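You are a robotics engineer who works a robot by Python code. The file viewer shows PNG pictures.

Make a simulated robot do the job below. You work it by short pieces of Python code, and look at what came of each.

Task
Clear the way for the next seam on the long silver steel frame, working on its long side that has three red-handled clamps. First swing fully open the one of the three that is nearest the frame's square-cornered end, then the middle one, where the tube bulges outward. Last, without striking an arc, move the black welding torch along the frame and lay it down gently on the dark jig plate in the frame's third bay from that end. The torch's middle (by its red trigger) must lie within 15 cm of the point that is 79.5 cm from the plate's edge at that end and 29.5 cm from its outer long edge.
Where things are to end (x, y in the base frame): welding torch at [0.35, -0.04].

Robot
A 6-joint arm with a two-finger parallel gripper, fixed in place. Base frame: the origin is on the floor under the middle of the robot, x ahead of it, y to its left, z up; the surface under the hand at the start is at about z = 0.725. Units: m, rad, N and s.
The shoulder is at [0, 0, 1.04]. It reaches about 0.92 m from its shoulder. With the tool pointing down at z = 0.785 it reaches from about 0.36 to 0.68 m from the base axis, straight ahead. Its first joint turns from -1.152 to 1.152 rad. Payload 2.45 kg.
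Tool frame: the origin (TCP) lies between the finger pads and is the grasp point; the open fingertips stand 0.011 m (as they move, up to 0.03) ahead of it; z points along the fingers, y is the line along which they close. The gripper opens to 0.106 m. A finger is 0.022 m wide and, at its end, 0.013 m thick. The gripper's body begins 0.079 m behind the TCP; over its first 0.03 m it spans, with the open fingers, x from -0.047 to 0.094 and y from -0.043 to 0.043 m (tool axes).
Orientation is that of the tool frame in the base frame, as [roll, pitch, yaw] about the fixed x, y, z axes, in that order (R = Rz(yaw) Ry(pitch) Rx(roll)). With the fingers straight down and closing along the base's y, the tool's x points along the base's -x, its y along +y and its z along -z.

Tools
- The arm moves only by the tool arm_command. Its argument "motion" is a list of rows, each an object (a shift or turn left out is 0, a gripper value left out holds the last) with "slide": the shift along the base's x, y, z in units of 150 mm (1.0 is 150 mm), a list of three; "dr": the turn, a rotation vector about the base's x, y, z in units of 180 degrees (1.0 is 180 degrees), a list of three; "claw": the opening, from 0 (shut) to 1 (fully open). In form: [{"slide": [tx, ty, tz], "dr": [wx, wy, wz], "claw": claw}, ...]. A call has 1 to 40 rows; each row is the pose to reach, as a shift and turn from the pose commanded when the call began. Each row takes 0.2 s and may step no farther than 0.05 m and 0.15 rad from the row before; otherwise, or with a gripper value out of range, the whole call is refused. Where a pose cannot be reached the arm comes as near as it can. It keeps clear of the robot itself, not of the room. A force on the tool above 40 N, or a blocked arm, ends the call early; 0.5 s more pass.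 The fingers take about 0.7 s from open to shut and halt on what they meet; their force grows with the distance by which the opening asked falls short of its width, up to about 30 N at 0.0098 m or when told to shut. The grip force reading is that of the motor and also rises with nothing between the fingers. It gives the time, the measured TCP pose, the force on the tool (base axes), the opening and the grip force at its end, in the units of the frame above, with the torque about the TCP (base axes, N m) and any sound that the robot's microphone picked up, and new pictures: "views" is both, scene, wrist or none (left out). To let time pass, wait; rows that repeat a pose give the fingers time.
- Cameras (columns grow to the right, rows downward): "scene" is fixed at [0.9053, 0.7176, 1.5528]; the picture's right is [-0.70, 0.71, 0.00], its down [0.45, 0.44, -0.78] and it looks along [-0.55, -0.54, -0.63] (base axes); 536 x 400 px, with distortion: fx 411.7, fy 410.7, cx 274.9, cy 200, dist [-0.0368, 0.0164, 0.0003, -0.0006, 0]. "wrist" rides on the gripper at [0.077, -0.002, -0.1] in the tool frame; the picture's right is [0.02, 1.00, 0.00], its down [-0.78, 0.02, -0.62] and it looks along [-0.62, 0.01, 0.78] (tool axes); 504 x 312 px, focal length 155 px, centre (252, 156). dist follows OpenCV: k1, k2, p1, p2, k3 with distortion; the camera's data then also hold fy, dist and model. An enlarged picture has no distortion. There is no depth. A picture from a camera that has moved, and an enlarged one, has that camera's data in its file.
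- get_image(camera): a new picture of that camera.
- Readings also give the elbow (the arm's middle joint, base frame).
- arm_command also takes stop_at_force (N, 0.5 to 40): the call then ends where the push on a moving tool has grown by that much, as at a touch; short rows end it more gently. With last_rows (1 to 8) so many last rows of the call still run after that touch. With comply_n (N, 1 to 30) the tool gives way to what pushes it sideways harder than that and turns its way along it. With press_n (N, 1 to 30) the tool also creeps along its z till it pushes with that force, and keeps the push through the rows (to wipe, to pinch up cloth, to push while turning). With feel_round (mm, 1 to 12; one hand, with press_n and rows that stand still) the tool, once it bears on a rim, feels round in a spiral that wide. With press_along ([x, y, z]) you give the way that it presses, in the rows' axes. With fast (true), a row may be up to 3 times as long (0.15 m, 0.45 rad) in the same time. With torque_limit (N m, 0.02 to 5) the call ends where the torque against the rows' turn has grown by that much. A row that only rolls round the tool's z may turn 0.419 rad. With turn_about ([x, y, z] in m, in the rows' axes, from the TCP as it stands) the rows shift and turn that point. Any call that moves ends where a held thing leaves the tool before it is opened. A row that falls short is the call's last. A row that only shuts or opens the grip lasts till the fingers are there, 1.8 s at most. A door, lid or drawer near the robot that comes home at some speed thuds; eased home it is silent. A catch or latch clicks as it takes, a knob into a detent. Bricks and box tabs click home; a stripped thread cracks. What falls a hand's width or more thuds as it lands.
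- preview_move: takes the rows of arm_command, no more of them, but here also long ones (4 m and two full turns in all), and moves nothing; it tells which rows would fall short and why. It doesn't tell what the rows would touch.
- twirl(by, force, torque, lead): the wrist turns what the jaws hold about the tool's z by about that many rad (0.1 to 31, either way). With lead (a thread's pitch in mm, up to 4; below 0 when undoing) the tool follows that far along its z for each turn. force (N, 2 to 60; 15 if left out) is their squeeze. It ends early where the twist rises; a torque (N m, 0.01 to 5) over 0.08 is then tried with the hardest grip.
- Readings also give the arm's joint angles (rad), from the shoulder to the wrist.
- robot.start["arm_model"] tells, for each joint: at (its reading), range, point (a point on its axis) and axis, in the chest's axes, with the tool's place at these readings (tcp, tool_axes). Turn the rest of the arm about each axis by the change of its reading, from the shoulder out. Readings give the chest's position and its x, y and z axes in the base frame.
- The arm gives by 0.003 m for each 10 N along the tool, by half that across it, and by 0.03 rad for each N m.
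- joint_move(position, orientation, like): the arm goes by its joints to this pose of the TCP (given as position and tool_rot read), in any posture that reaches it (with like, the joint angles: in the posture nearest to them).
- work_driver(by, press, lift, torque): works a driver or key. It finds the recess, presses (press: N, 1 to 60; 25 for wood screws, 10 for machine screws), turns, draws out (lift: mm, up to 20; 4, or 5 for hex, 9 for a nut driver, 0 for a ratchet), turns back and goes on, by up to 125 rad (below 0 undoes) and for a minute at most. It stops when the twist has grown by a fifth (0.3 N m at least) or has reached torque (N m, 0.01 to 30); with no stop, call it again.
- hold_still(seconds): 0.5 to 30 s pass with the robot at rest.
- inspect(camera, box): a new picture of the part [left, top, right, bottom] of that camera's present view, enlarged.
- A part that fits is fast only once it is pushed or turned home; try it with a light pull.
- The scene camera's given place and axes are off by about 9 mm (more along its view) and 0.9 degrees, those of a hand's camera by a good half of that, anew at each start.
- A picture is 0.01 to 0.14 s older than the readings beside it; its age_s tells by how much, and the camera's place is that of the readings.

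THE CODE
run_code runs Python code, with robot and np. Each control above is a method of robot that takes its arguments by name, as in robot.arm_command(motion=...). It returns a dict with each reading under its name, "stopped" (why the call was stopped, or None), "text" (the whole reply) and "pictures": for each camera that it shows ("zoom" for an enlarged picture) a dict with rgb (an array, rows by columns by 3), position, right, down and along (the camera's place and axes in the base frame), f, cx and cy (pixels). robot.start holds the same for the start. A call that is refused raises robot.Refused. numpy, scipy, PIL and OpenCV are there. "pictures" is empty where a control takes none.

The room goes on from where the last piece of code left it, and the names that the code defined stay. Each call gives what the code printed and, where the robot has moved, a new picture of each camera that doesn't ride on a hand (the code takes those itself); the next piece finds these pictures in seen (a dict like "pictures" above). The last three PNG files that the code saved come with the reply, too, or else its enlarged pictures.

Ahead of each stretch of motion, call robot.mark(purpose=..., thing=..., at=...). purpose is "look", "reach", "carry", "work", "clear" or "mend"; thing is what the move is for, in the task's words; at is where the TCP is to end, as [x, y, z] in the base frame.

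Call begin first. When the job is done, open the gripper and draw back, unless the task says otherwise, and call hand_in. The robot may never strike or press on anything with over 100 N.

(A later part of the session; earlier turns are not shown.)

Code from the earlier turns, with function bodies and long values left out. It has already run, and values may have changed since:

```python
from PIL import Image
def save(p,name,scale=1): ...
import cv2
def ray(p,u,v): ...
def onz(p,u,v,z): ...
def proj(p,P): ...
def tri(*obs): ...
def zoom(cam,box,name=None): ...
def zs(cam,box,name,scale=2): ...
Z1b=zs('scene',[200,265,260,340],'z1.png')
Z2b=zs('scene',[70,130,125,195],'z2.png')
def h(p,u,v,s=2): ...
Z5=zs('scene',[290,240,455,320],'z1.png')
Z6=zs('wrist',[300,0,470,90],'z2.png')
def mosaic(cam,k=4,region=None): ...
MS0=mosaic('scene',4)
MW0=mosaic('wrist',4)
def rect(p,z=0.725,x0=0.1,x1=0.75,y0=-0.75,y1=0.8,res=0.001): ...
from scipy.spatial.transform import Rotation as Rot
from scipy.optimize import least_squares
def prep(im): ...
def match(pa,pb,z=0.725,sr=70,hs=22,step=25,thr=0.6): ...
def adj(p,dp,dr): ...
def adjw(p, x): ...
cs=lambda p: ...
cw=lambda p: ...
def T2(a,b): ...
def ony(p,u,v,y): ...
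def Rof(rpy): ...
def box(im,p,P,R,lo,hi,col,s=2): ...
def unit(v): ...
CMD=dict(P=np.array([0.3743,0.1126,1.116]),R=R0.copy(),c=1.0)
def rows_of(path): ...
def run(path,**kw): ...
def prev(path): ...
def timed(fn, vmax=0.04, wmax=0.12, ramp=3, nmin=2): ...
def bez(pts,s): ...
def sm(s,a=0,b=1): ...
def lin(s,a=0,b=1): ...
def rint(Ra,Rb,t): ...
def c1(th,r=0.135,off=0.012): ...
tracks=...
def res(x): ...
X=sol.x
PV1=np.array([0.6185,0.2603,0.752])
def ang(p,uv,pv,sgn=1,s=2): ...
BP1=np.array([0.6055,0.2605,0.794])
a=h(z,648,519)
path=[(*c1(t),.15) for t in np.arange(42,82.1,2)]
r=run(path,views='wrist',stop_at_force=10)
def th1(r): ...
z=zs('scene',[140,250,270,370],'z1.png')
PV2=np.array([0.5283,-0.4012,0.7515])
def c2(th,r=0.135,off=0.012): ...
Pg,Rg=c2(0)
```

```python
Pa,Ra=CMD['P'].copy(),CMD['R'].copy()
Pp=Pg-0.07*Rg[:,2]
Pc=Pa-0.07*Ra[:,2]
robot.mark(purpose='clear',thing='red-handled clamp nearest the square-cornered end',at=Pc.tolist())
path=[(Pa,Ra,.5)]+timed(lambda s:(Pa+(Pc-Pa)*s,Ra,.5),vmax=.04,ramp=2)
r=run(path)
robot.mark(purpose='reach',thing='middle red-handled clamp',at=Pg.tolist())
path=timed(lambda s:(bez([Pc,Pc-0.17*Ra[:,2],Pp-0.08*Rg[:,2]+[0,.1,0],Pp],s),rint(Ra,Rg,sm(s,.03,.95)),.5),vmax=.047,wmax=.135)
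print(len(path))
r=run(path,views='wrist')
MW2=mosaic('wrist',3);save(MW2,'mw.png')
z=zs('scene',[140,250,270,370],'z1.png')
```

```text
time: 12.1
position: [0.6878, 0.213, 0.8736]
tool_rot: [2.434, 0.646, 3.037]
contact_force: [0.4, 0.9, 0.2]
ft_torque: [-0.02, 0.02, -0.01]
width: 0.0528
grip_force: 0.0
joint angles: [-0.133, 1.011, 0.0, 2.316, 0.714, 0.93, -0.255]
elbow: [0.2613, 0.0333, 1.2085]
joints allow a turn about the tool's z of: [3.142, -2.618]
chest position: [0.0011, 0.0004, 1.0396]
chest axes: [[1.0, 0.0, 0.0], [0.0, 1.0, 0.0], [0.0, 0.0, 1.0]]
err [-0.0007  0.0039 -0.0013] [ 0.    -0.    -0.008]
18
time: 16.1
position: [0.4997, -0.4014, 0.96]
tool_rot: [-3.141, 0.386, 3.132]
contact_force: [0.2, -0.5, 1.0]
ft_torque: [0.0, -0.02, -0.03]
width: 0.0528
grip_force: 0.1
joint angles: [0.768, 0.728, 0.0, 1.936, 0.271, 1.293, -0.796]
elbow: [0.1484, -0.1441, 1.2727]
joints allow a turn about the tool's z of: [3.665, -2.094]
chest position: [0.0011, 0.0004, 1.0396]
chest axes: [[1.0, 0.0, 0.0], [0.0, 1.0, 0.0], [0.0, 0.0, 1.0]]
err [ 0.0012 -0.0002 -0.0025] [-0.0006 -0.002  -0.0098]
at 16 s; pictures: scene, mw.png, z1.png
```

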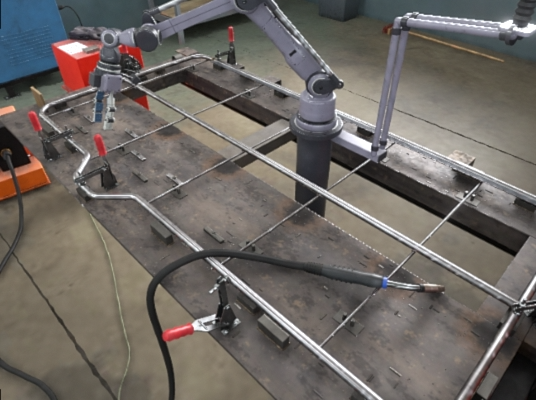

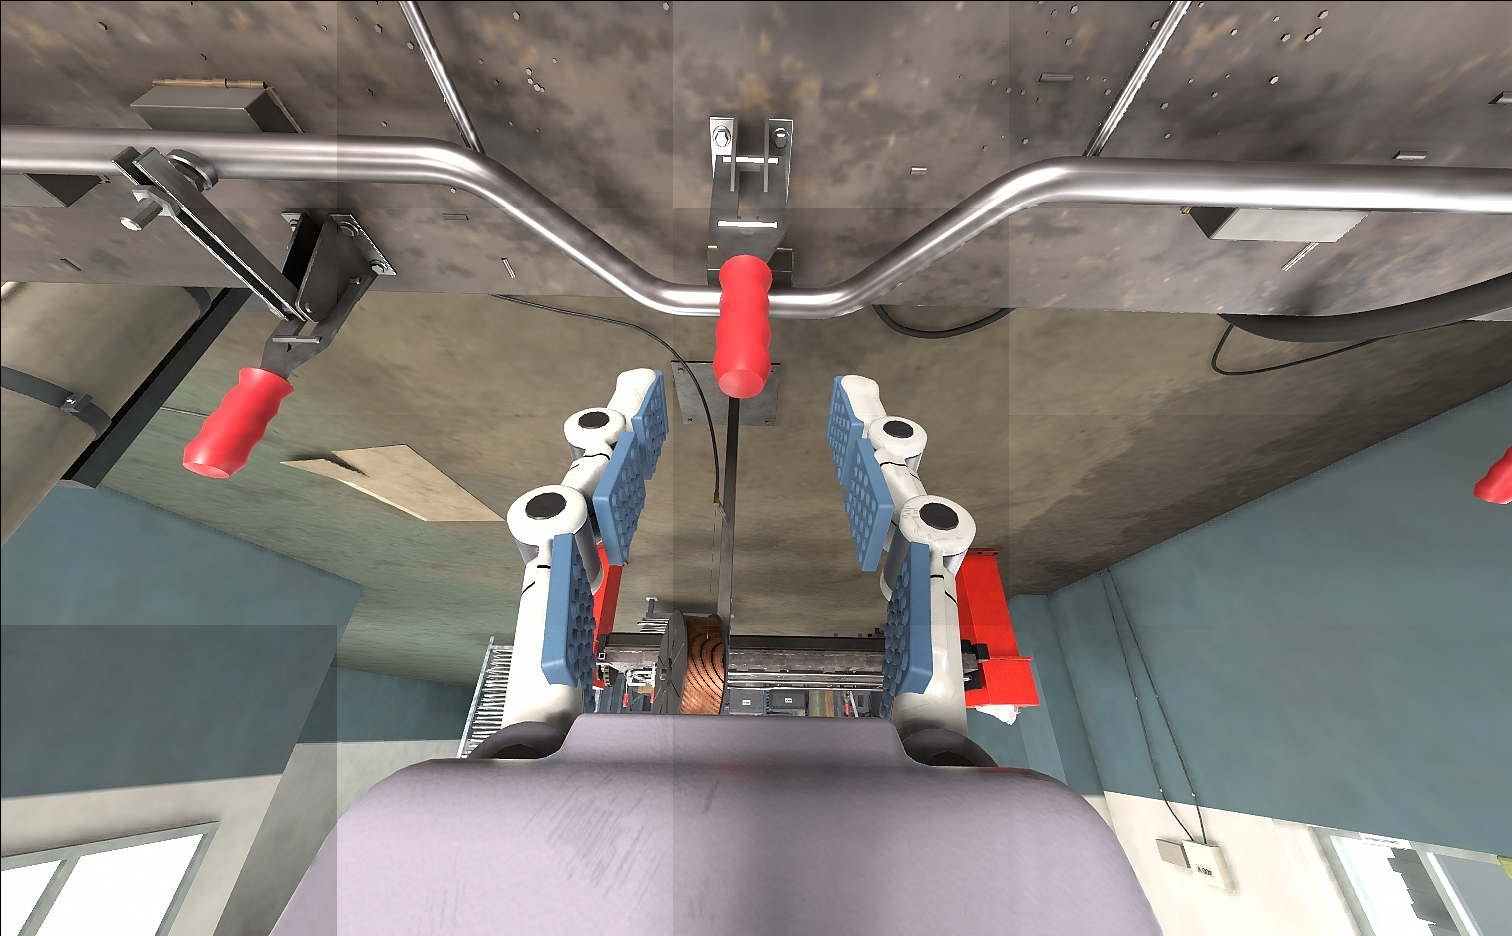

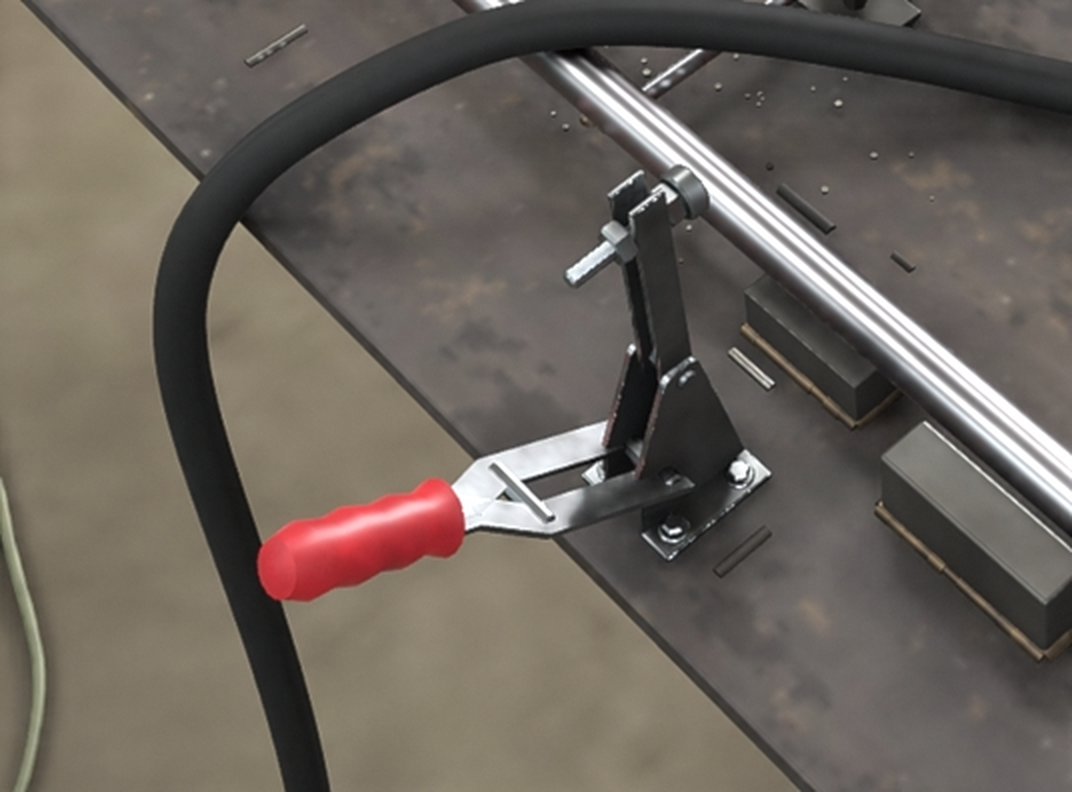

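```python
m=cw(MW2)
print(proj(m,[0.5293,-0.401,0.9075]),proj(m,[0.5236,-0.3839,0.7316]))
tracks[2].append(('w',MW2,741,383));tracks[3].append(('w',MW2,780,136))
sol=least_squares(res,X,x_scale=.01);X=sol.x
print(X,np.std(sol.fun), np.sqrt(np.diag(np.linalg.inv(sol.jac.T@sol.jac))))
for t in tracks: print(tri(*[({'s':cs,'w':cw}[k](p),u,v) for k,p,u,v in t]))
Pl,Rl=c1(57.4);print(Pl-Pa,Rot.from_matrix(Rl@Ra.T).as_rotvec())
```

```text
[748.2036 377.6691] [785.7509 130.2494]
[ 0.0075  0.0002  0.0052  0.0178 -0.0173  0.0025  0.0031  0.0021 -0.0042
 -0.0008  0.0029 -0.0084 -0.0004] 0.4427081241671624 [0.0022 0.0028 0.0022 0.0012 0.0013 0.0021 0.0019 0.0016 0.0012 0.0018
 0.0016 0.0016 0.0018]
(array([0.6189, 0.261 , 0.9085]), [0.0002, 0.0002, 0.0004])
(array([0.5312, 0.2607, 0.8218]), [0.0001, 0.0001, 0.0001])
(array([ 0.5327, -0.4049,  0.9079]), [0.0003, 0.0002, 0.0005])
(array([ 0.5269, -0.3881,  0.7304]), [0.0002, 0.0002, 0.0002])
(array([ 0.5574, -0.3877,  0.7308]), [0.0002, 0.0002])
(array([ 0.5448, -0.3949,  0.7926]), [0.0001, 0.0001])
(array([ 0.6196, -0.4052,  0.8212]), [0.0001, 0.0001])
[0.0007 0.0018 0.0005] [-0.0158 -0.0089  0.0079]
at 16 s; pictures: none, as the robot has not moved
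```

```python
CMD['P']=CMD['P']+[.001,.0005,-.001];CMD['R']=Rot.from_rotvec([0,0,-.008]).as_matrix()@CMD['R']
PV2=np.array([0.5316,-0.405,0.7515]);BP2=np.array([0.5448,-0.405,0.7928])
Pg,Rg=c2(0)
robot.mark(purpose='reach',thing='middle red-handled clamp',at=Pg.tolist())
Pa,Ra=CMD['P'].copy(),CMD['R'].copy()
path=timed(lambda s:(Pa+(Pg-Pa)*s,rint(Ra,Rg,s),.5-.1*s),vmax=.025,ramp=2)
path+=[(Pg,Rg,.14)]
r=run(path,views='wrist')
save(r['pictures']['wrist'],'w.png',2)
z=zs('scene',[55,110,145,200],'z1.png')
```

```text
time: 17.9
position: [0.5274, -0.4048, 0.8971]
tool_rot: [-3.138, 0.387, 3.136]
contact_force: [0.3, -0.8, 0.4]
ft_torque: [-0.1, -0.01, -0.06]
width: 0.0229
grip_force: 22.4
joint angles: [0.74, 0.89, 0.0, 2.039, 0.265, 1.286, -0.773]
elbow: [0.1781, -0.1618, 1.2334]
joints allow a turn about the tool's z of: [3.665, -2.094]
chest position: [0.0011, 0.0004, 1.0396]
chest axes: [[1.0, 0.0, 0.0], [0.0, 1.0, 0.0], [0.0, 0.0, 1.0]]
err [-0.0006  0.0002 -0.0005] [-0.0033 -0.003  -0.0069]
at 18 s; pictures: scene, w.png, z1.png
```

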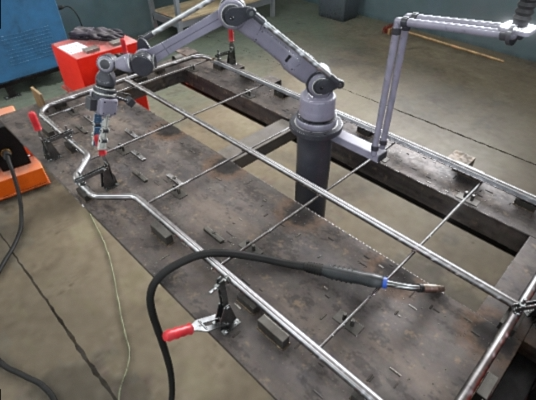

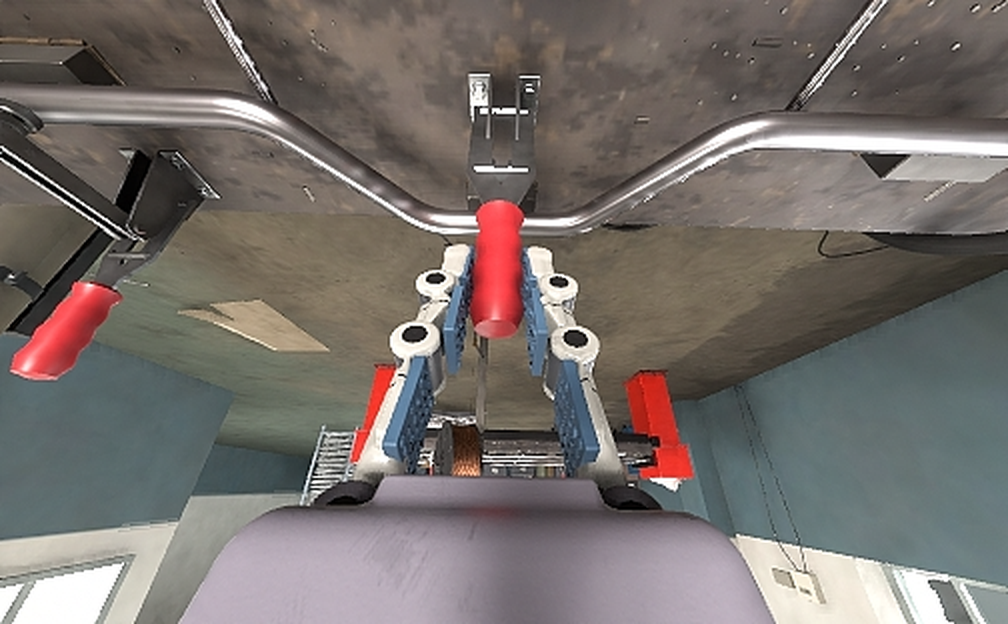

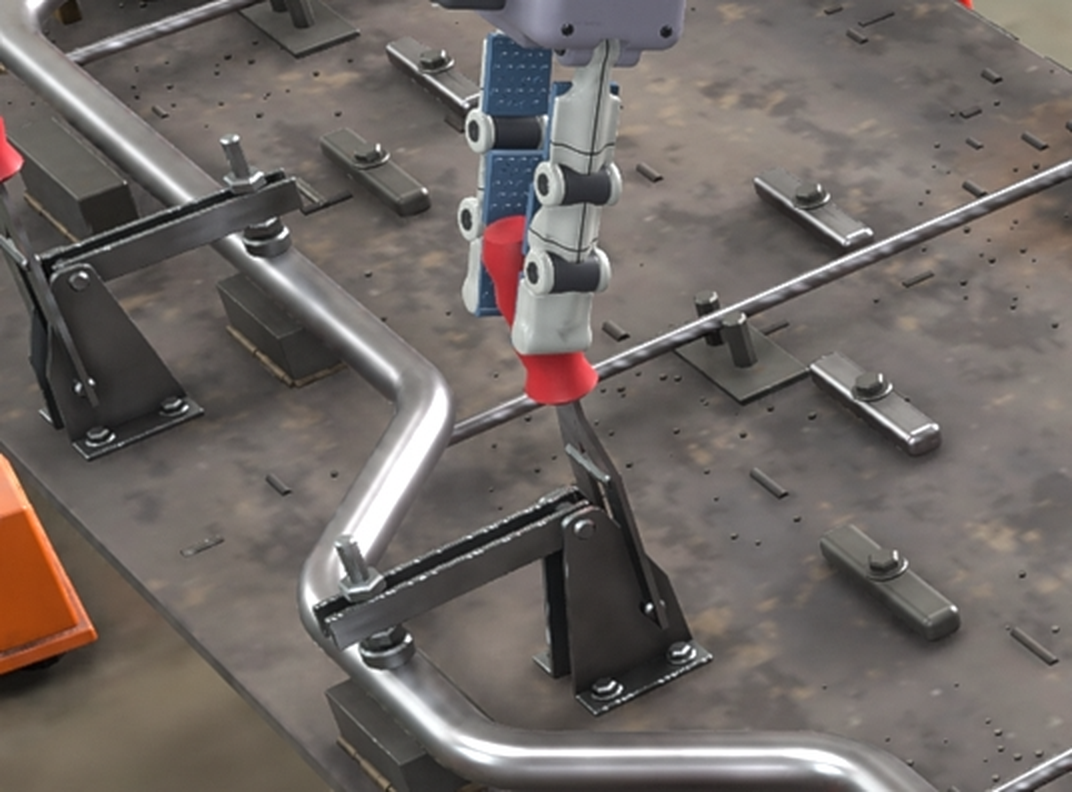

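```python
robot.mark(purpose='work',thing='middle red-handled clamp',at=c2(57.5)[0].tolist())
path=[(*c2(t),.14) for t in (1.5,4,7,10.5,14.5,19,24,29,34,39,43.5,47.5,50)]
r=run(path)
def th2(r):
    P=np.array(r['position'])+0.012*Rof(r['tool_rot'])[:,2]-PV2;return np.degrees(np.arctan2(-P[0],P[2]))+.4,np.hypot(P[0],P[2])
if not r['stopped'] and r['width']>0.02 and np.linalg.norm(r['contact_force'])<15:
    r=run([(*c2(t),.14) for t in np.arange(52,68.1,2)],stop_at_force=12)
print(th2(r))
save(robot.get_image(camera='wrist')['pictures']['wrist'],'w.png',2)
z=zs('scene',[70,115,160,205],'z1.png')
```

```text
time: 21.1
position: [0.4189, -0.4047, 0.8457]
tool_rot: [-3.139, 0.753, 3.139]
contact_force: [-2.3, -3.8, 2.8]
ft_torque: [0.04, -0.1, 0.05]
width: 0.0229
grip_force: 23.0
joint angles: [0.991, 0.815, 0.0, 2.571, 0.663, 1.183, -1.121]
elbow: [0.1211, -0.1898, 1.2549]
joints allow a turn about the tool's z of: [4.014, -1.745]
chest position: [0.001, 0.0004, 1.0396]
chest axes: [[1.0, 0.0, 0.0001], [0.0, 1.0, 0.0], [-0.0001, 0.0, 1.0]]
err [-0.0017  0.0003 -0.0021] [-0.0019 -0.0025 -0.0044]
time: 22.7
position: [0.4094, -0.4047, 0.8339]
tool_rot: [3.14, 0.833, 3.13]
contact_force: [3.2, -3.7, 0.8]
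ft_torque: [-0.01, -0.13, 0.01]
width: 0.0229
grip_force: 22.9
joint angles: [1.028, 0.864, 0.0, 2.658, 0.752, 1.173, -1.176]
elbow: [0.1247, -0.2017, 1.2445]
joints allow a turn about the tool's z of: [4.189, -1.745]
chest position: [0.0011, 0.0004, 1.0396]
chest axes: [[1.0, 0.0, 0.0], [0.0, 1.0, 0.0], [0.0, 0.0, 1.0]]
stopped in row 6: the force on the tool changed by as much as was asked; the commanded pose now lies on the row's line, as far along as the tool got
(np.float64(57.13881686712766), np.float64(0.1355223434598094))
at 23 s; pictures: scene, w.png, z1.png
```

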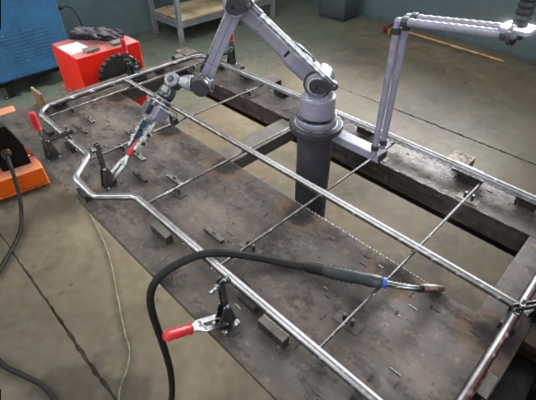

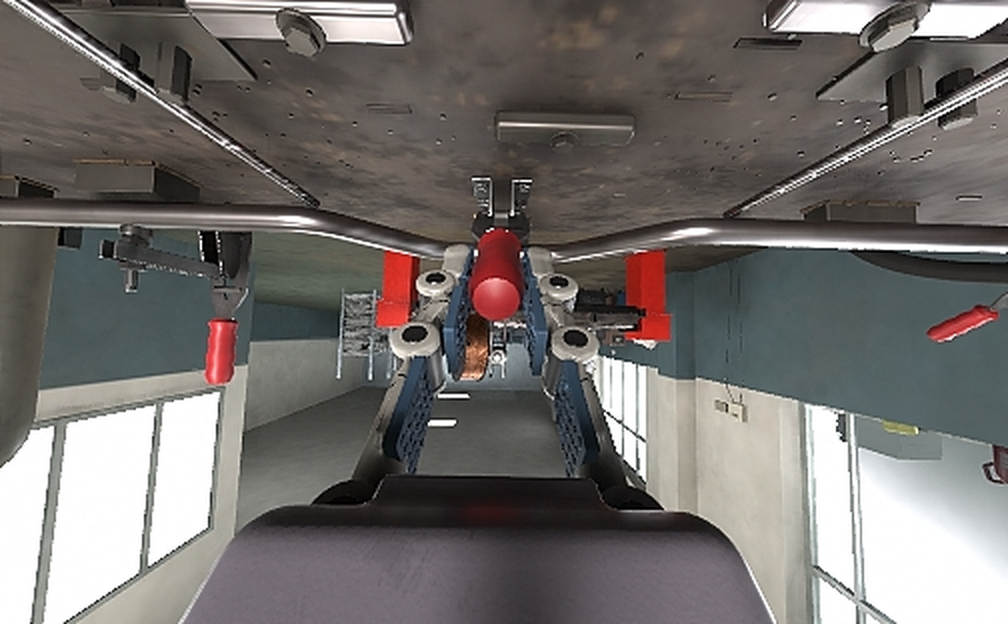

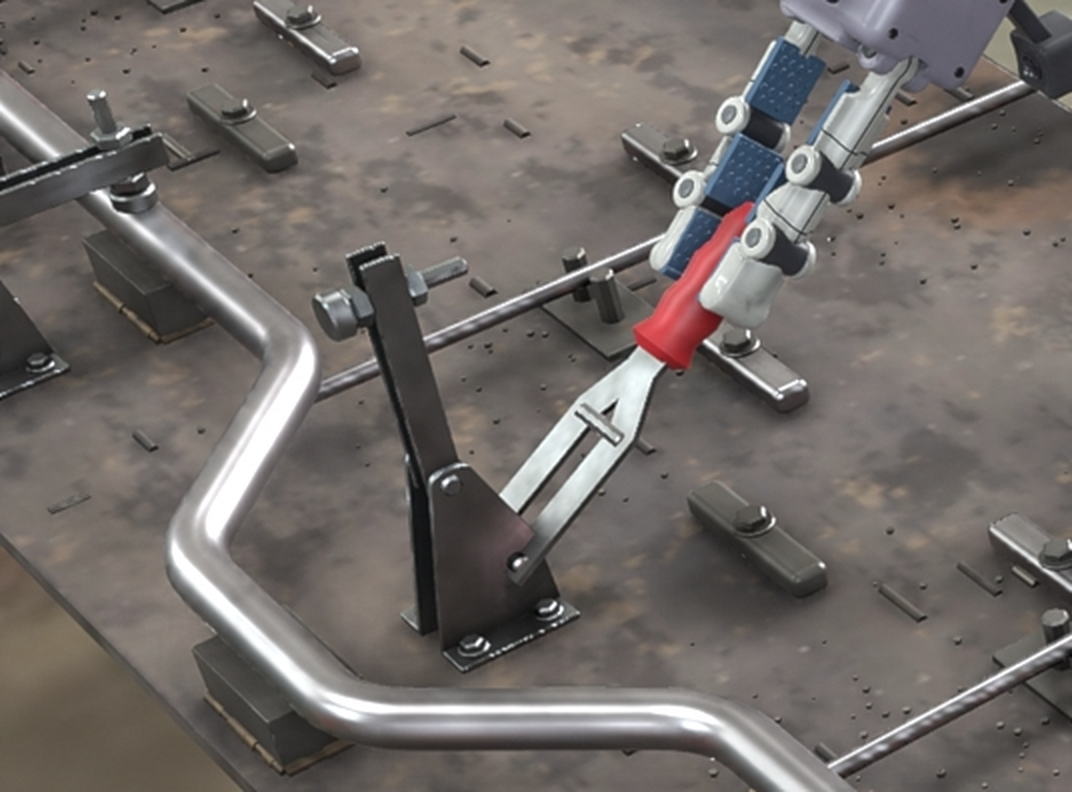

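```python
print(ang(z,(463,266),BP2,-1),ang(Z2b,(301,504),BP2,-1))
for n,a,b in [('blue',(613,410),(668,188)),('handle rear',(205,328),(215,354)),('relief end',(92,304),(93,398)),('screw3',(258,296),(259,318)),('screw2',(412,327),(434,251)),('screw1',(543,352),(587,194)),('nozzle base',(835,446),(910,30))]:
    print(n,T2(h(Z5,*a),h(Z6,*b)))
def line3(pa,a1,a2,pb,b1,b2):
    def pl(p,u,v):
        o,d1=ray(p,*u);_,d2=ray(p,*v);n=unit(np.cross(d1,d2));return n,n@o
    n1,k1=pl(pa,a1,a2);n2,k2=pl(pb,b1,b2);d=unit(np.cross(n1,n2))
    return np.linalg.solve(np.array([n1,n2,d]),[k1,k2,d@[.35,0,.75]]),d
print('rod1',line3(cs(Z5),h(Z5,230,790)[1:],h(Z5,790,222)[1:],cw(Z6),h(Z6,378,622)[1:],h(Z6,676,2)[1:]))
for zz in(.73,.74,.75,.76): print('tip',onz(cs(Z5),*h(Z5,1000,450)[1:],zz))
for zz in(.75,.76): print('trigger',onz(cw(Z6),*h(Z6,428,200)[1:],zz),onz(cw(Z6),*h(Z6,603,145)[1:],zz+.008))
A=rect(cs(MS0),.755,.1,.7,-.3,.65,.0007);B=rect(cw(MW0),.755,.1,.7,-.3,.65,.0007)
for I,n in((A,'a.png'),(B,'b.png')):
    for x in np.arange(.1,.7,.05):
        for y in np.arange(-.3,.65,.05):
            cv2.circle(I,(int(round((y+.3)/.0007)),int(round((x-.1)/.0007))),2,(0,255,0),-1)
        cv2.putText(I,'%.2f'%x,(2,int((x-.1)/.0007)),0,.45,(255,255,0))
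    for y in np.arange(-.3,.65,.05): cv2.putText(I,'%.2f'%y,(int((y+.3)/.0007),14),0,.45,(255,255,0))
    Image.fromarray(I).save(n)
Z7=zs('scene',[370,262,455,312],'z1.png')
```

```text
(array([ 0.5131, -0.405 ,  0.866 ]), np.float64(23.41494149400677), np.float64(0.0797561071297775)) (array([ 0.6196, -0.405 ,  0.8212]), np.float64(-69.24693548455247), np.float64(0.08004207717304046))
blue (array([0.2865, 0.4731, 0.7713]), [0.0016, 0.0016])
handle rear (array([0.3475, 0.3309, 0.7502]), [0.0021, 0.0021])
relief end (array([0.3657, 0.2865, 0.7426]), [0.0006, 0.0006])
screw3 (array([0.3314, 0.3403, 0.7628]), [0.0001, 0.0001])
screw2 (array([0.3073, 0.3958, 0.7707]), [0.0005, 0.0005])
screw1 (array([0.2881, 0.4405, 0.7772]), [0.0, 0.0])
nozzle base (array([0.2391, 0.5375, 0.7635]), [0.0004, 0.0004])
rod1 (array([0.3509, 0.4621, 0.7465]), array([ 1.    , -0.0018,  0.0074]))
tip [0.1674 0.5762 0.73  ]
tip [0.1764 0.5779 0.74  ]
tip [0.1854 0.5796 0.75  ]
tip [0.1944 0.5813 0.76  ]
trigger [0.2912 0.3983 0.75  ] [0.2731 0.4518 0.758 ]
trigger [0.2913 0.3923 0.76  ] [0.2736 0.4445 0.768 ]
at 23 s; pictures: a.png, b.png, z1.png
```

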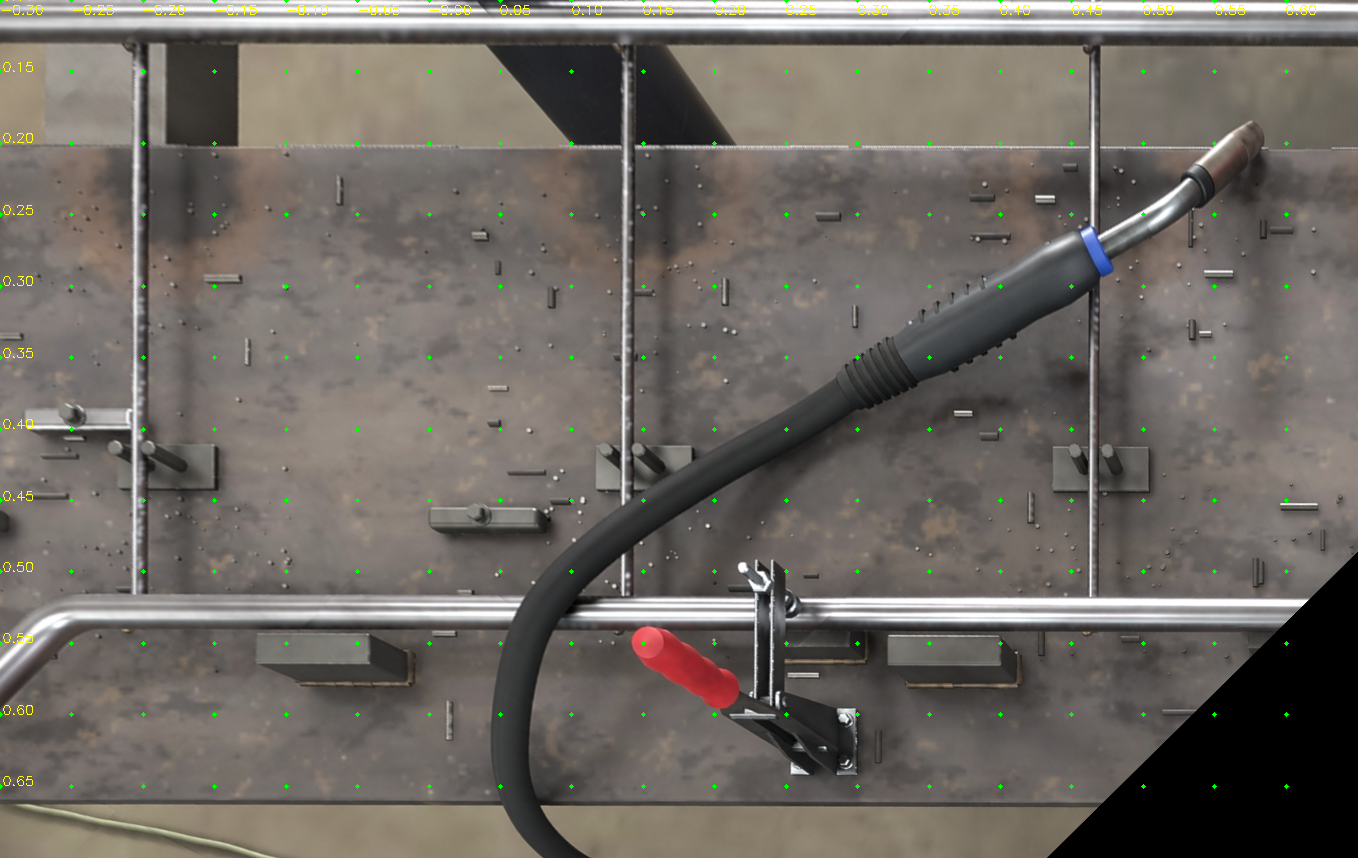

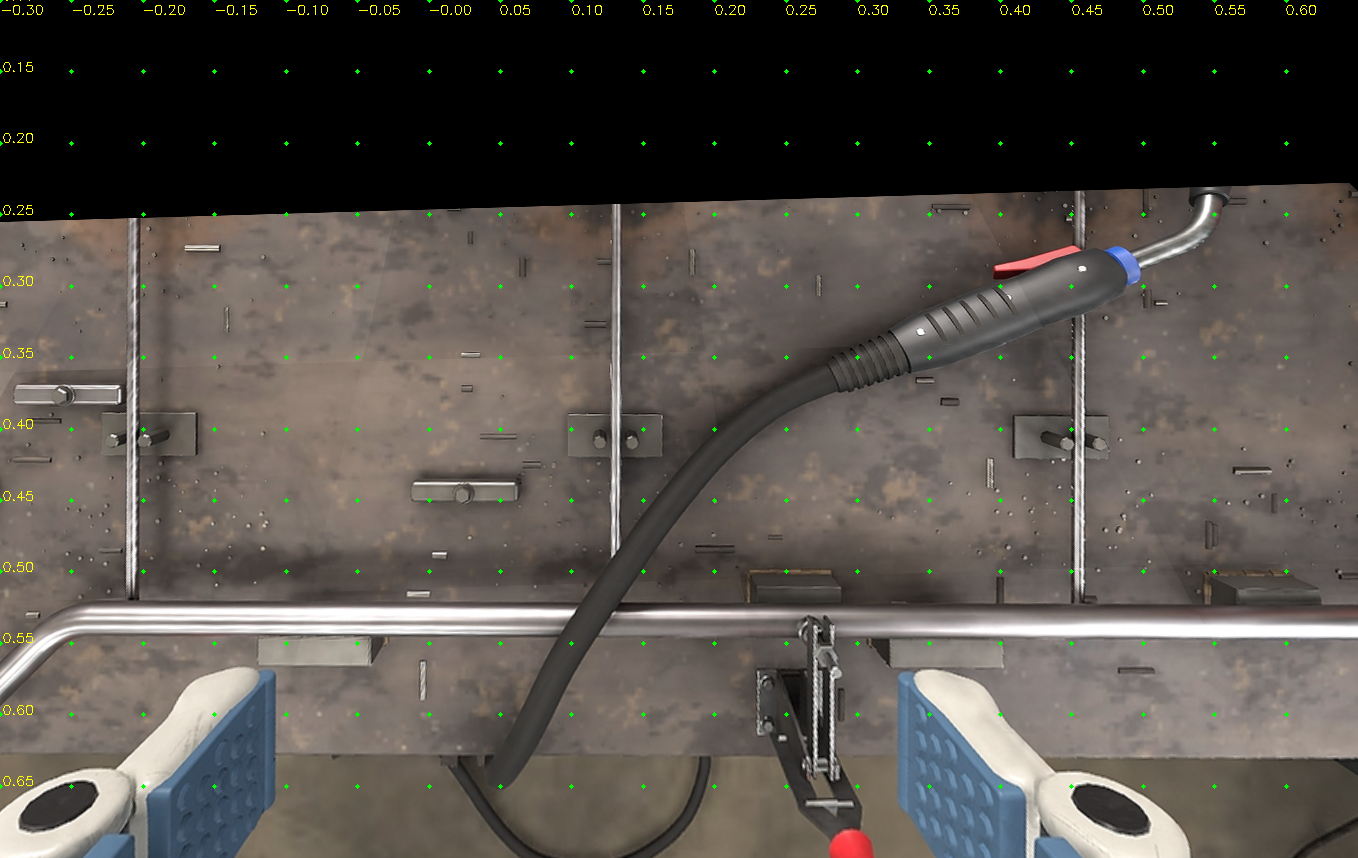

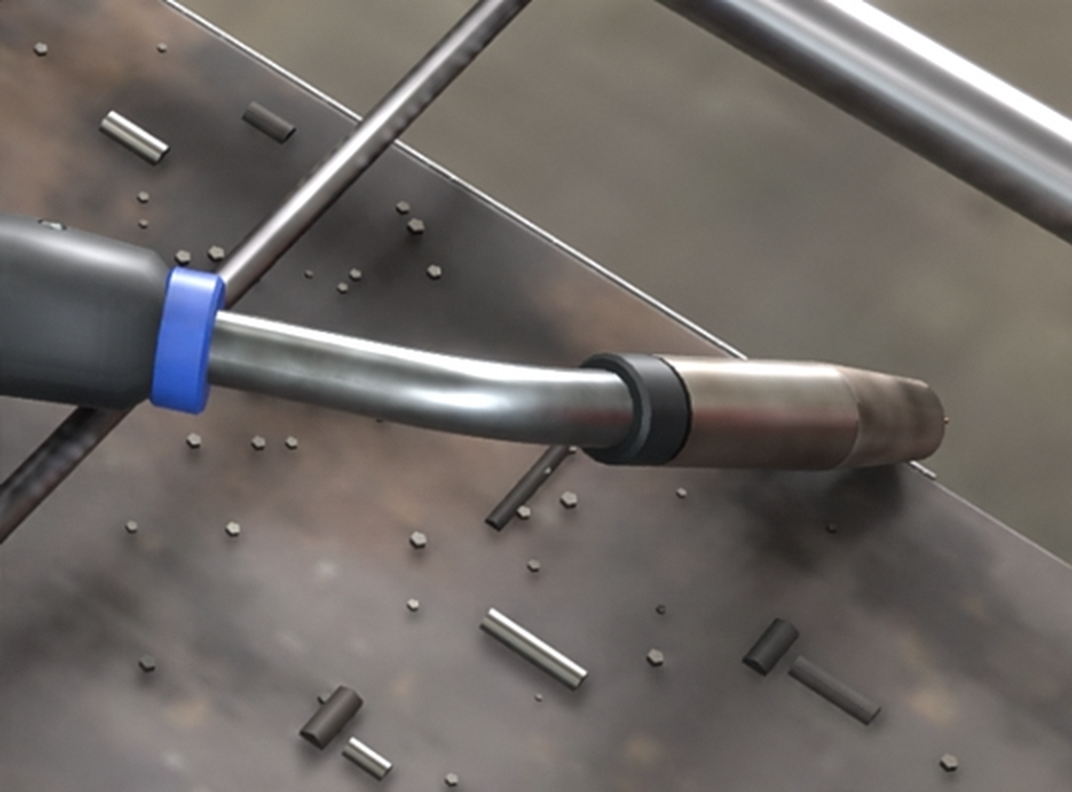

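```python
E0=np.array([0.3657,0.2865,0.7426]);U=unit([-0.387,0.912,0.133])
def torch_frame(U):
    N=unit(np.cross([0,0,1],U));H=np.cross(U,N);return N,H
N,H=torch_frame(U);print(N,H)
def gpose(s=0.103,tilt=25,back=0.017):
    t=np.radians(tilt);z=-np.sin(t)*N-np.cos(t)*H;x=U;y=np.cross(z,x)
    return E0+s*U-back*z,np.array([x,y,z]).T
Pg,Rg=gpose();Pp=Pg-0.075*Rg[:,2];print(Pg,Pp)
Pl,Rl=c2(57.1);print(Pl-CMD['P'],Rot.from_matrix(Rl@CMD['R'].T).as_rotvec())
Pa,Ra=CMD['P'].copy(),CMD['R'].copy()
Pc=Pa+[-.012,0,.065]
p1=[(Pa,Ra,.5)]+timed(lambda s:(Pa+(Pc-Pa)*s,Ra,.5),vmax=.04,ramp=2)
p2=timed(lambda s:(bez([Pc,Pc+[0,.06,.1],[.50,0,.95],Pp-0.12*Rg[:,2]+[.05,-.08,0],Pp],s),rint(Ra,Rg,sm(s,0,.95)),.5+.05*s),vmax=.047,wmax=.135)
print(len(p1),len(p2));prev(p1+p2+[(Pg,Rg,.55)])
```

```text
[-0.9205 -0.3906  0.    ] [ 0.052  -0.1225  0.9911]
[0.32   0.3758 0.7716] [0.2944 0.3551 0.8389]
[ 0.0007 -0.0003  0.0001] [-0.0009  0.0305  0.0104]
5 21
every row is in reach
at 23 s; pictures: scene
```

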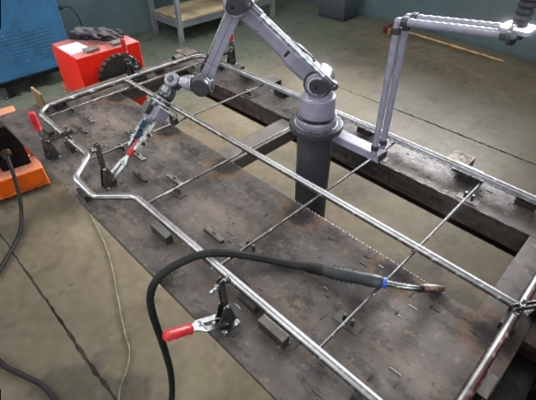

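```python
robot.mark(purpose='clear',thing='middle red-handled clamp',at=Pc.tolist())
r=run(p1)
CMD['P']=np.array(r['position']);CMD['R']=Rof(r['tool_rot'])
Pc,Ra=CMD['P'].copy(),CMD['R'].copy()
robot.mark(purpose='reach',thing='black welding torch',at=Pg.tolist())
p2=timed(lambda s:(bez([Pc,Pc+[0,.06,.1],[.50,0,.95],Pp-0.12*Rg[:,2]+[.05,-.08,0],Pp],s),rint(Ra,Rg,sm(s,0,.95)),.5+.05*s),vmax=.047,wmax=.135)
r=run(p2)
MW3=mosaic('wrist',3);save(MW3,'mw.png')
z=zs('scene',[70,115,160,205],'z1.png')
z2=zs('scene',[290,180,455,320],'z2.png')
```

```text
time: 25.0
position: [0.3981, -0.4035, 0.9]
tool_rot: [3.141, 0.822, 3.138]
contact_force: [-0.3, 1.2, -0.8]
ft_torque: [-0.03, 0.0, -0.04]
width: 0.0525
grip_force: 0.0
joint angles: [1.047, 0.667, 0.0, 2.503, 0.75, 1.192, -1.192]
elbow: [0.0953, -0.1676, 1.2823]
joints allow a turn about the tool's z of: [4.189, -1.745]
chest position: [0.0011, 0.0004, 1.0396]
chest axes: [[1.0, 0.0, 0.0], [0.0, 1.0, 0.0], [0.0, 0.0, 1.0]]
err [0.0007 0.0012 0.0011] [-0.0006  0.011   0.0073]
time: 29.7
position: [0.2933, 0.3538, 0.8386]
tool_rot: [2.704, -0.129, 1.969]
contact_force: [-0.2, 0.4, 0.1]
ft_torque: [-0.02, -0.02, 0.02]
width: 0.0585
grip_force: 0.0
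joint angles: [-0.937, 0.527, 0.0, 2.761, -0.131, 1.134, 2.169]
elbow: [0.094, 0.1275, 1.3102]
joints allow a turn about the tool's z of: [0.698, -5.061]
chest position: [0.0011, 0.0004, 1.0396]
chest axes: [[1.0, 0.0, 0.0], [0.0, 1.0, 0.0], [0.0, 0.0, 1.0]]
err [-0.0011 -0.0013 -0.0003] [-0.0036 -0.0029 -0.0033]
at 30 s; pictures: scene, mw.png, z1.png, z2.png
```

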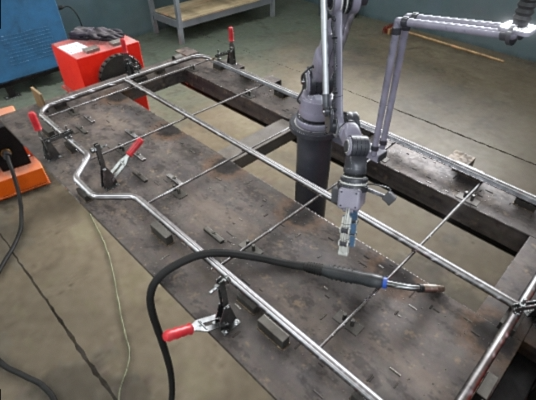

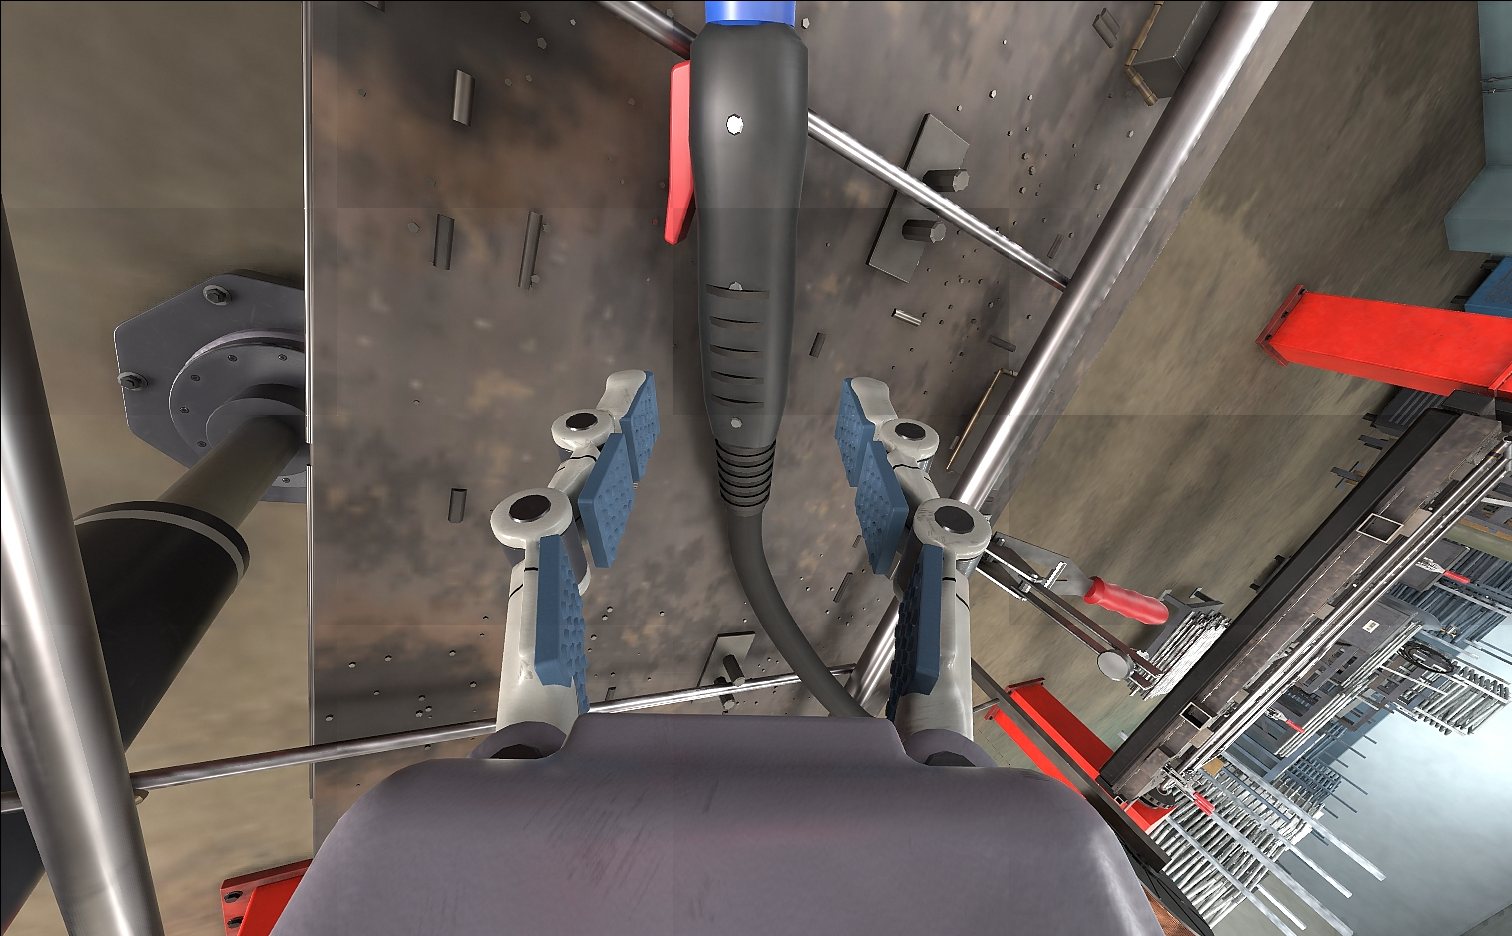

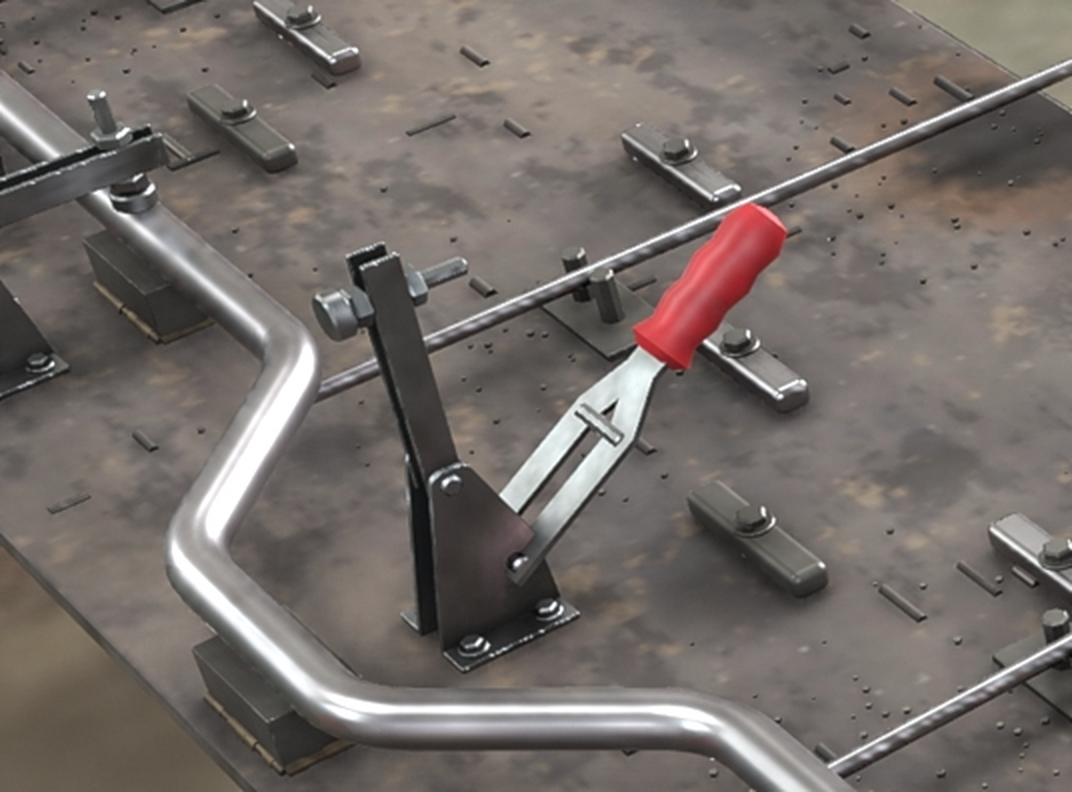

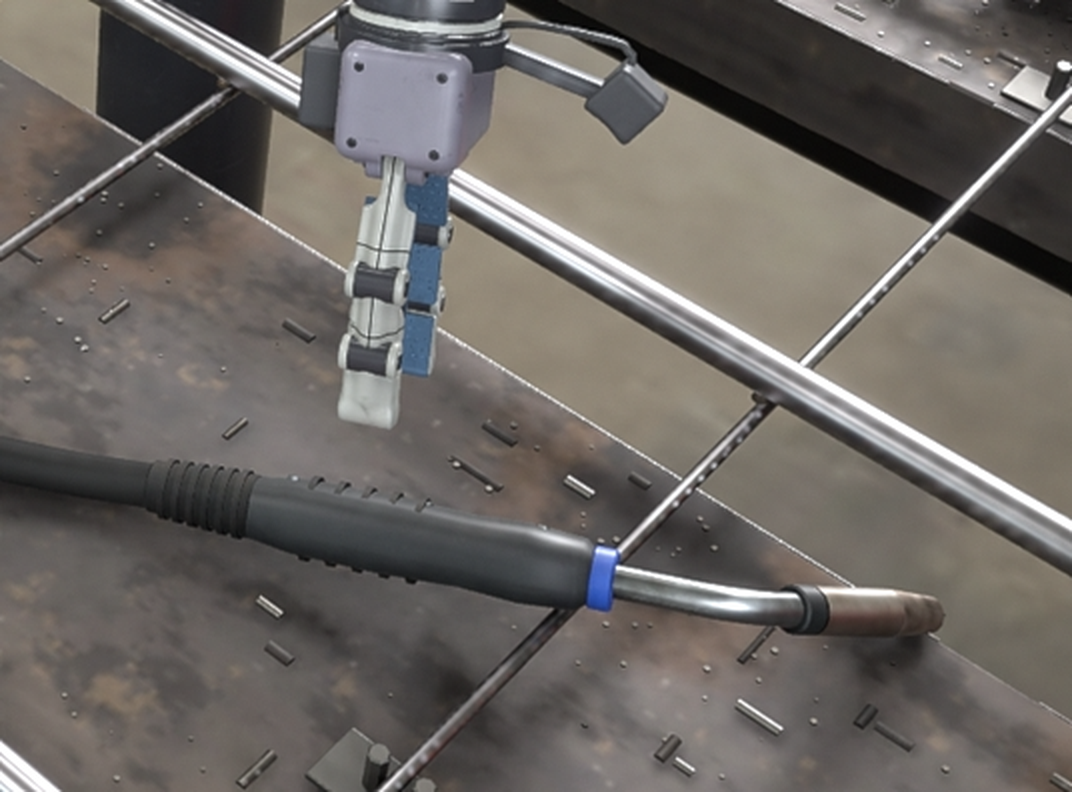

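```python
for a,b,c in [((258,296),(259,318),(736,423)),((412,327),(434,251),(735.5,287)),((543,352),(587,194),(734.5,124))]:
    tracks.append([('s',)+h(Z5,*a),('w',)+h(Z6,*b),('w',MW3,*c)])
sol=least_squares(res,X,x_scale=.01);X=sol.x
print(X,np.std(sol.fun), np.sqrt(np.diag(np.linalg.inv(sol.jac.T@sol.jac))))
TT=[tri(*[({'s':cs,'w':cw}[k](p),u,v) for k,p,u,v in t]) for t in tracks]
for t in TT: print(t)
m=cw(MW3)
U=unit(TT[-1][0]-TT[-3][0]);N,H=torch_frame(U)
E0,e=tri((cs(Z5),*h(Z5,92,304)[1:]),(cw(Z6),*h(Z6,93,398)[1:]),(m,744,502));print(E0,e,U)
def tc(P): d=P-E0;return np.array([d@U,d@N,d@H])
for t in TT[-3:]: print(tc(t[0]))
for a,b in [((435,182),(665,240)),((597,141),(674,65))]:
    P,e=tri((cw(Z6),*h(Z6,*a)[1:]),(m,*b));print('trigger',P,e,tc(P))
Pg,Rg=gpose()
def onpl(p,u,v,P,n):
    o,d=ray(p,u,v);return o+d*((P-o)@n)/(d@n)
for uv in [(697,290),(794,290),(699,340),(792,340),(702,380),(788,380),(665,241),(680,243)]:
    print(uv,Rg.T@(onpl(m,*uv,E0,Rg[:,2])-Pg))
Pn=np.array(r['position']);Rn=Rof(r['tool_rot'])
for uv,y in [((652,372),-.0293),((844,378),.0293)]: print('tip',Rn.T@(onpl(m,*uv,Pn+Rn[:,0]*.011,Rn[:,0])-Pn))
Fq=onpl(cs(z2),*h(z2,367,420)[1:],Pn+Rn[:,1]*.042,Rn[:,1]);print(Rn.T@(Fq-Pn))
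print('lower tip',Pg+Rg@[-.011,-.042,.026])
```

```text
[ 0.0065 -0.0017  0.0037  0.0175 -0.0172  0.0015  0.0025  0.0005 -0.0043
 -0.0014  0.0019 -0.0077 -0.0007] 0.4522279477933411 [0.002  0.0012 0.0018 0.0012 0.0013 0.0019 0.0008 0.001  0.001  0.0017
 0.0014 0.0014 0.0013]
(array([0.618 , 0.2596, 0.9076]), [0.0005, 0.0004, 0.0009])
(array([0.5306, 0.2595, 0.8213]), [0.0006, 0.0004, 0.0009])
(array([ 0.5308, -0.4055,  0.9074]), [0.0004, 0.0003, 0.0005])
(array([ 0.5253, -0.3887,  0.7302]), [0.0003, 0.0004, 0.0006])
(array([ 0.5556, -0.3883,  0.7306]), [0.0002, 0.0002])
(array([ 0.5429, -0.3956,  0.7922]), [0.0001, 0.0001])
(array([ 0.6177, -0.4059,  0.8208]), [0.0002, 0.0002])
(array([0.3305, 0.3386, 0.7628]), [0.0007, 0.0003, 0.0009])
(array([0.3066, 0.3944, 0.7705]), [0.0005, 0.0007, 0.0005])
(array([0.2874, 0.4395, 0.7767]), [0.0002, 0.0001, 0.0002])
[0.3645 0.2851 0.742 ] [0.0006, 0.0008, 0.0007] [-0.39    0.9122  0.1259]
[0.0648 0.0102 0.0127]
[0.1259 0.0102 0.0127]
[0.1753 0.0102 0.0127]
trigger [0.2845 0.4011 0.7428] [0.0003, 0.0003] [ 0.1371  0.0279 -0.0166]
trigger [0.2711 0.4519 0.7515] [0.0, 0.0] [ 0.1899  0.0203 -0.0145]
(697, 290) [ 0.0159 -0.0207  0.017 ]
(794, 290) [0.0168 0.0197 0.017 ]
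(699, 340) [-0.006  -0.0211  0.017 ]
(792, 340) [-0.005   0.0204  0.017 ]
(702, 380) [-0.0258 -0.0208  0.017 ]
(788, 380) [-0.0248  0.0198  0.017 ]
(665, 241) [ 0.0344 -0.0321  0.017 ]
(680, 243) [ 0.0338 -0.0263  0.017 ]
tip [ 0.011  -0.0295  0.0283]
tip [0.011  0.0312 0.0278]
[0.002 0.042 0.025]
lower tip [0.2958 0.3585 0.7279]
at 30 s; pictures: none, as the robot has not moved
```

```python
Pg,Rg=gpose(s=0.110,tilt=25,back=0.019)
Pg=Pg-0.0004*Rg[:,1]
robot.mark(purpose='reach',thing='black welding torch',at=Pg.tolist())
CMD['P']=CMD['P']+[-.0006,-.0006,0]
Pa,Ra=CMD['P'].copy(),CMD['R'].copy()
path=timed(lambda s:(Pa+(Pg-Pa)*s,rint(Ra,Rg,s),.55-.04*s),vmax=.022,ramp=3)
prev(path)
r=run(path+[(Pg,Rg,0.)],views='wrist')
save(r['pictures']['wrist'],'w.png',2)
z2=zs('scene',[290,200,455,320],'z2.png')
```

```text
every row is in reach
time: 32.3
position: [0.315, 0.3808, 0.7741]
tool_rot: [2.701, -0.12, 1.977]
contact_force: [1.9, -3.4, 0.3]
ft_torque: [0.02, -0.03, 0.16]
width: 0.0394
grip_force: 29.6
joint angles: [-0.934, 0.81, 0.0, 2.887, -0.133, 1.134, 2.154]
elbow: [0.1329, 0.1795, 1.2546]
joints allow a turn about the tool's z of: [0.698, -5.061]
chest position: [0.0011, 0.0004, 1.0396]
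chest axes: [[1.0, 0.0, 0.0], [0.0, 1.0, 0.0], [0.0, 0.0, 1.0]]
err [0.0003 0.0007 0.0013] [-0.0041 -0.0063  0.0016]
at 32 s; pictures: scene, w.png, z2.png
```

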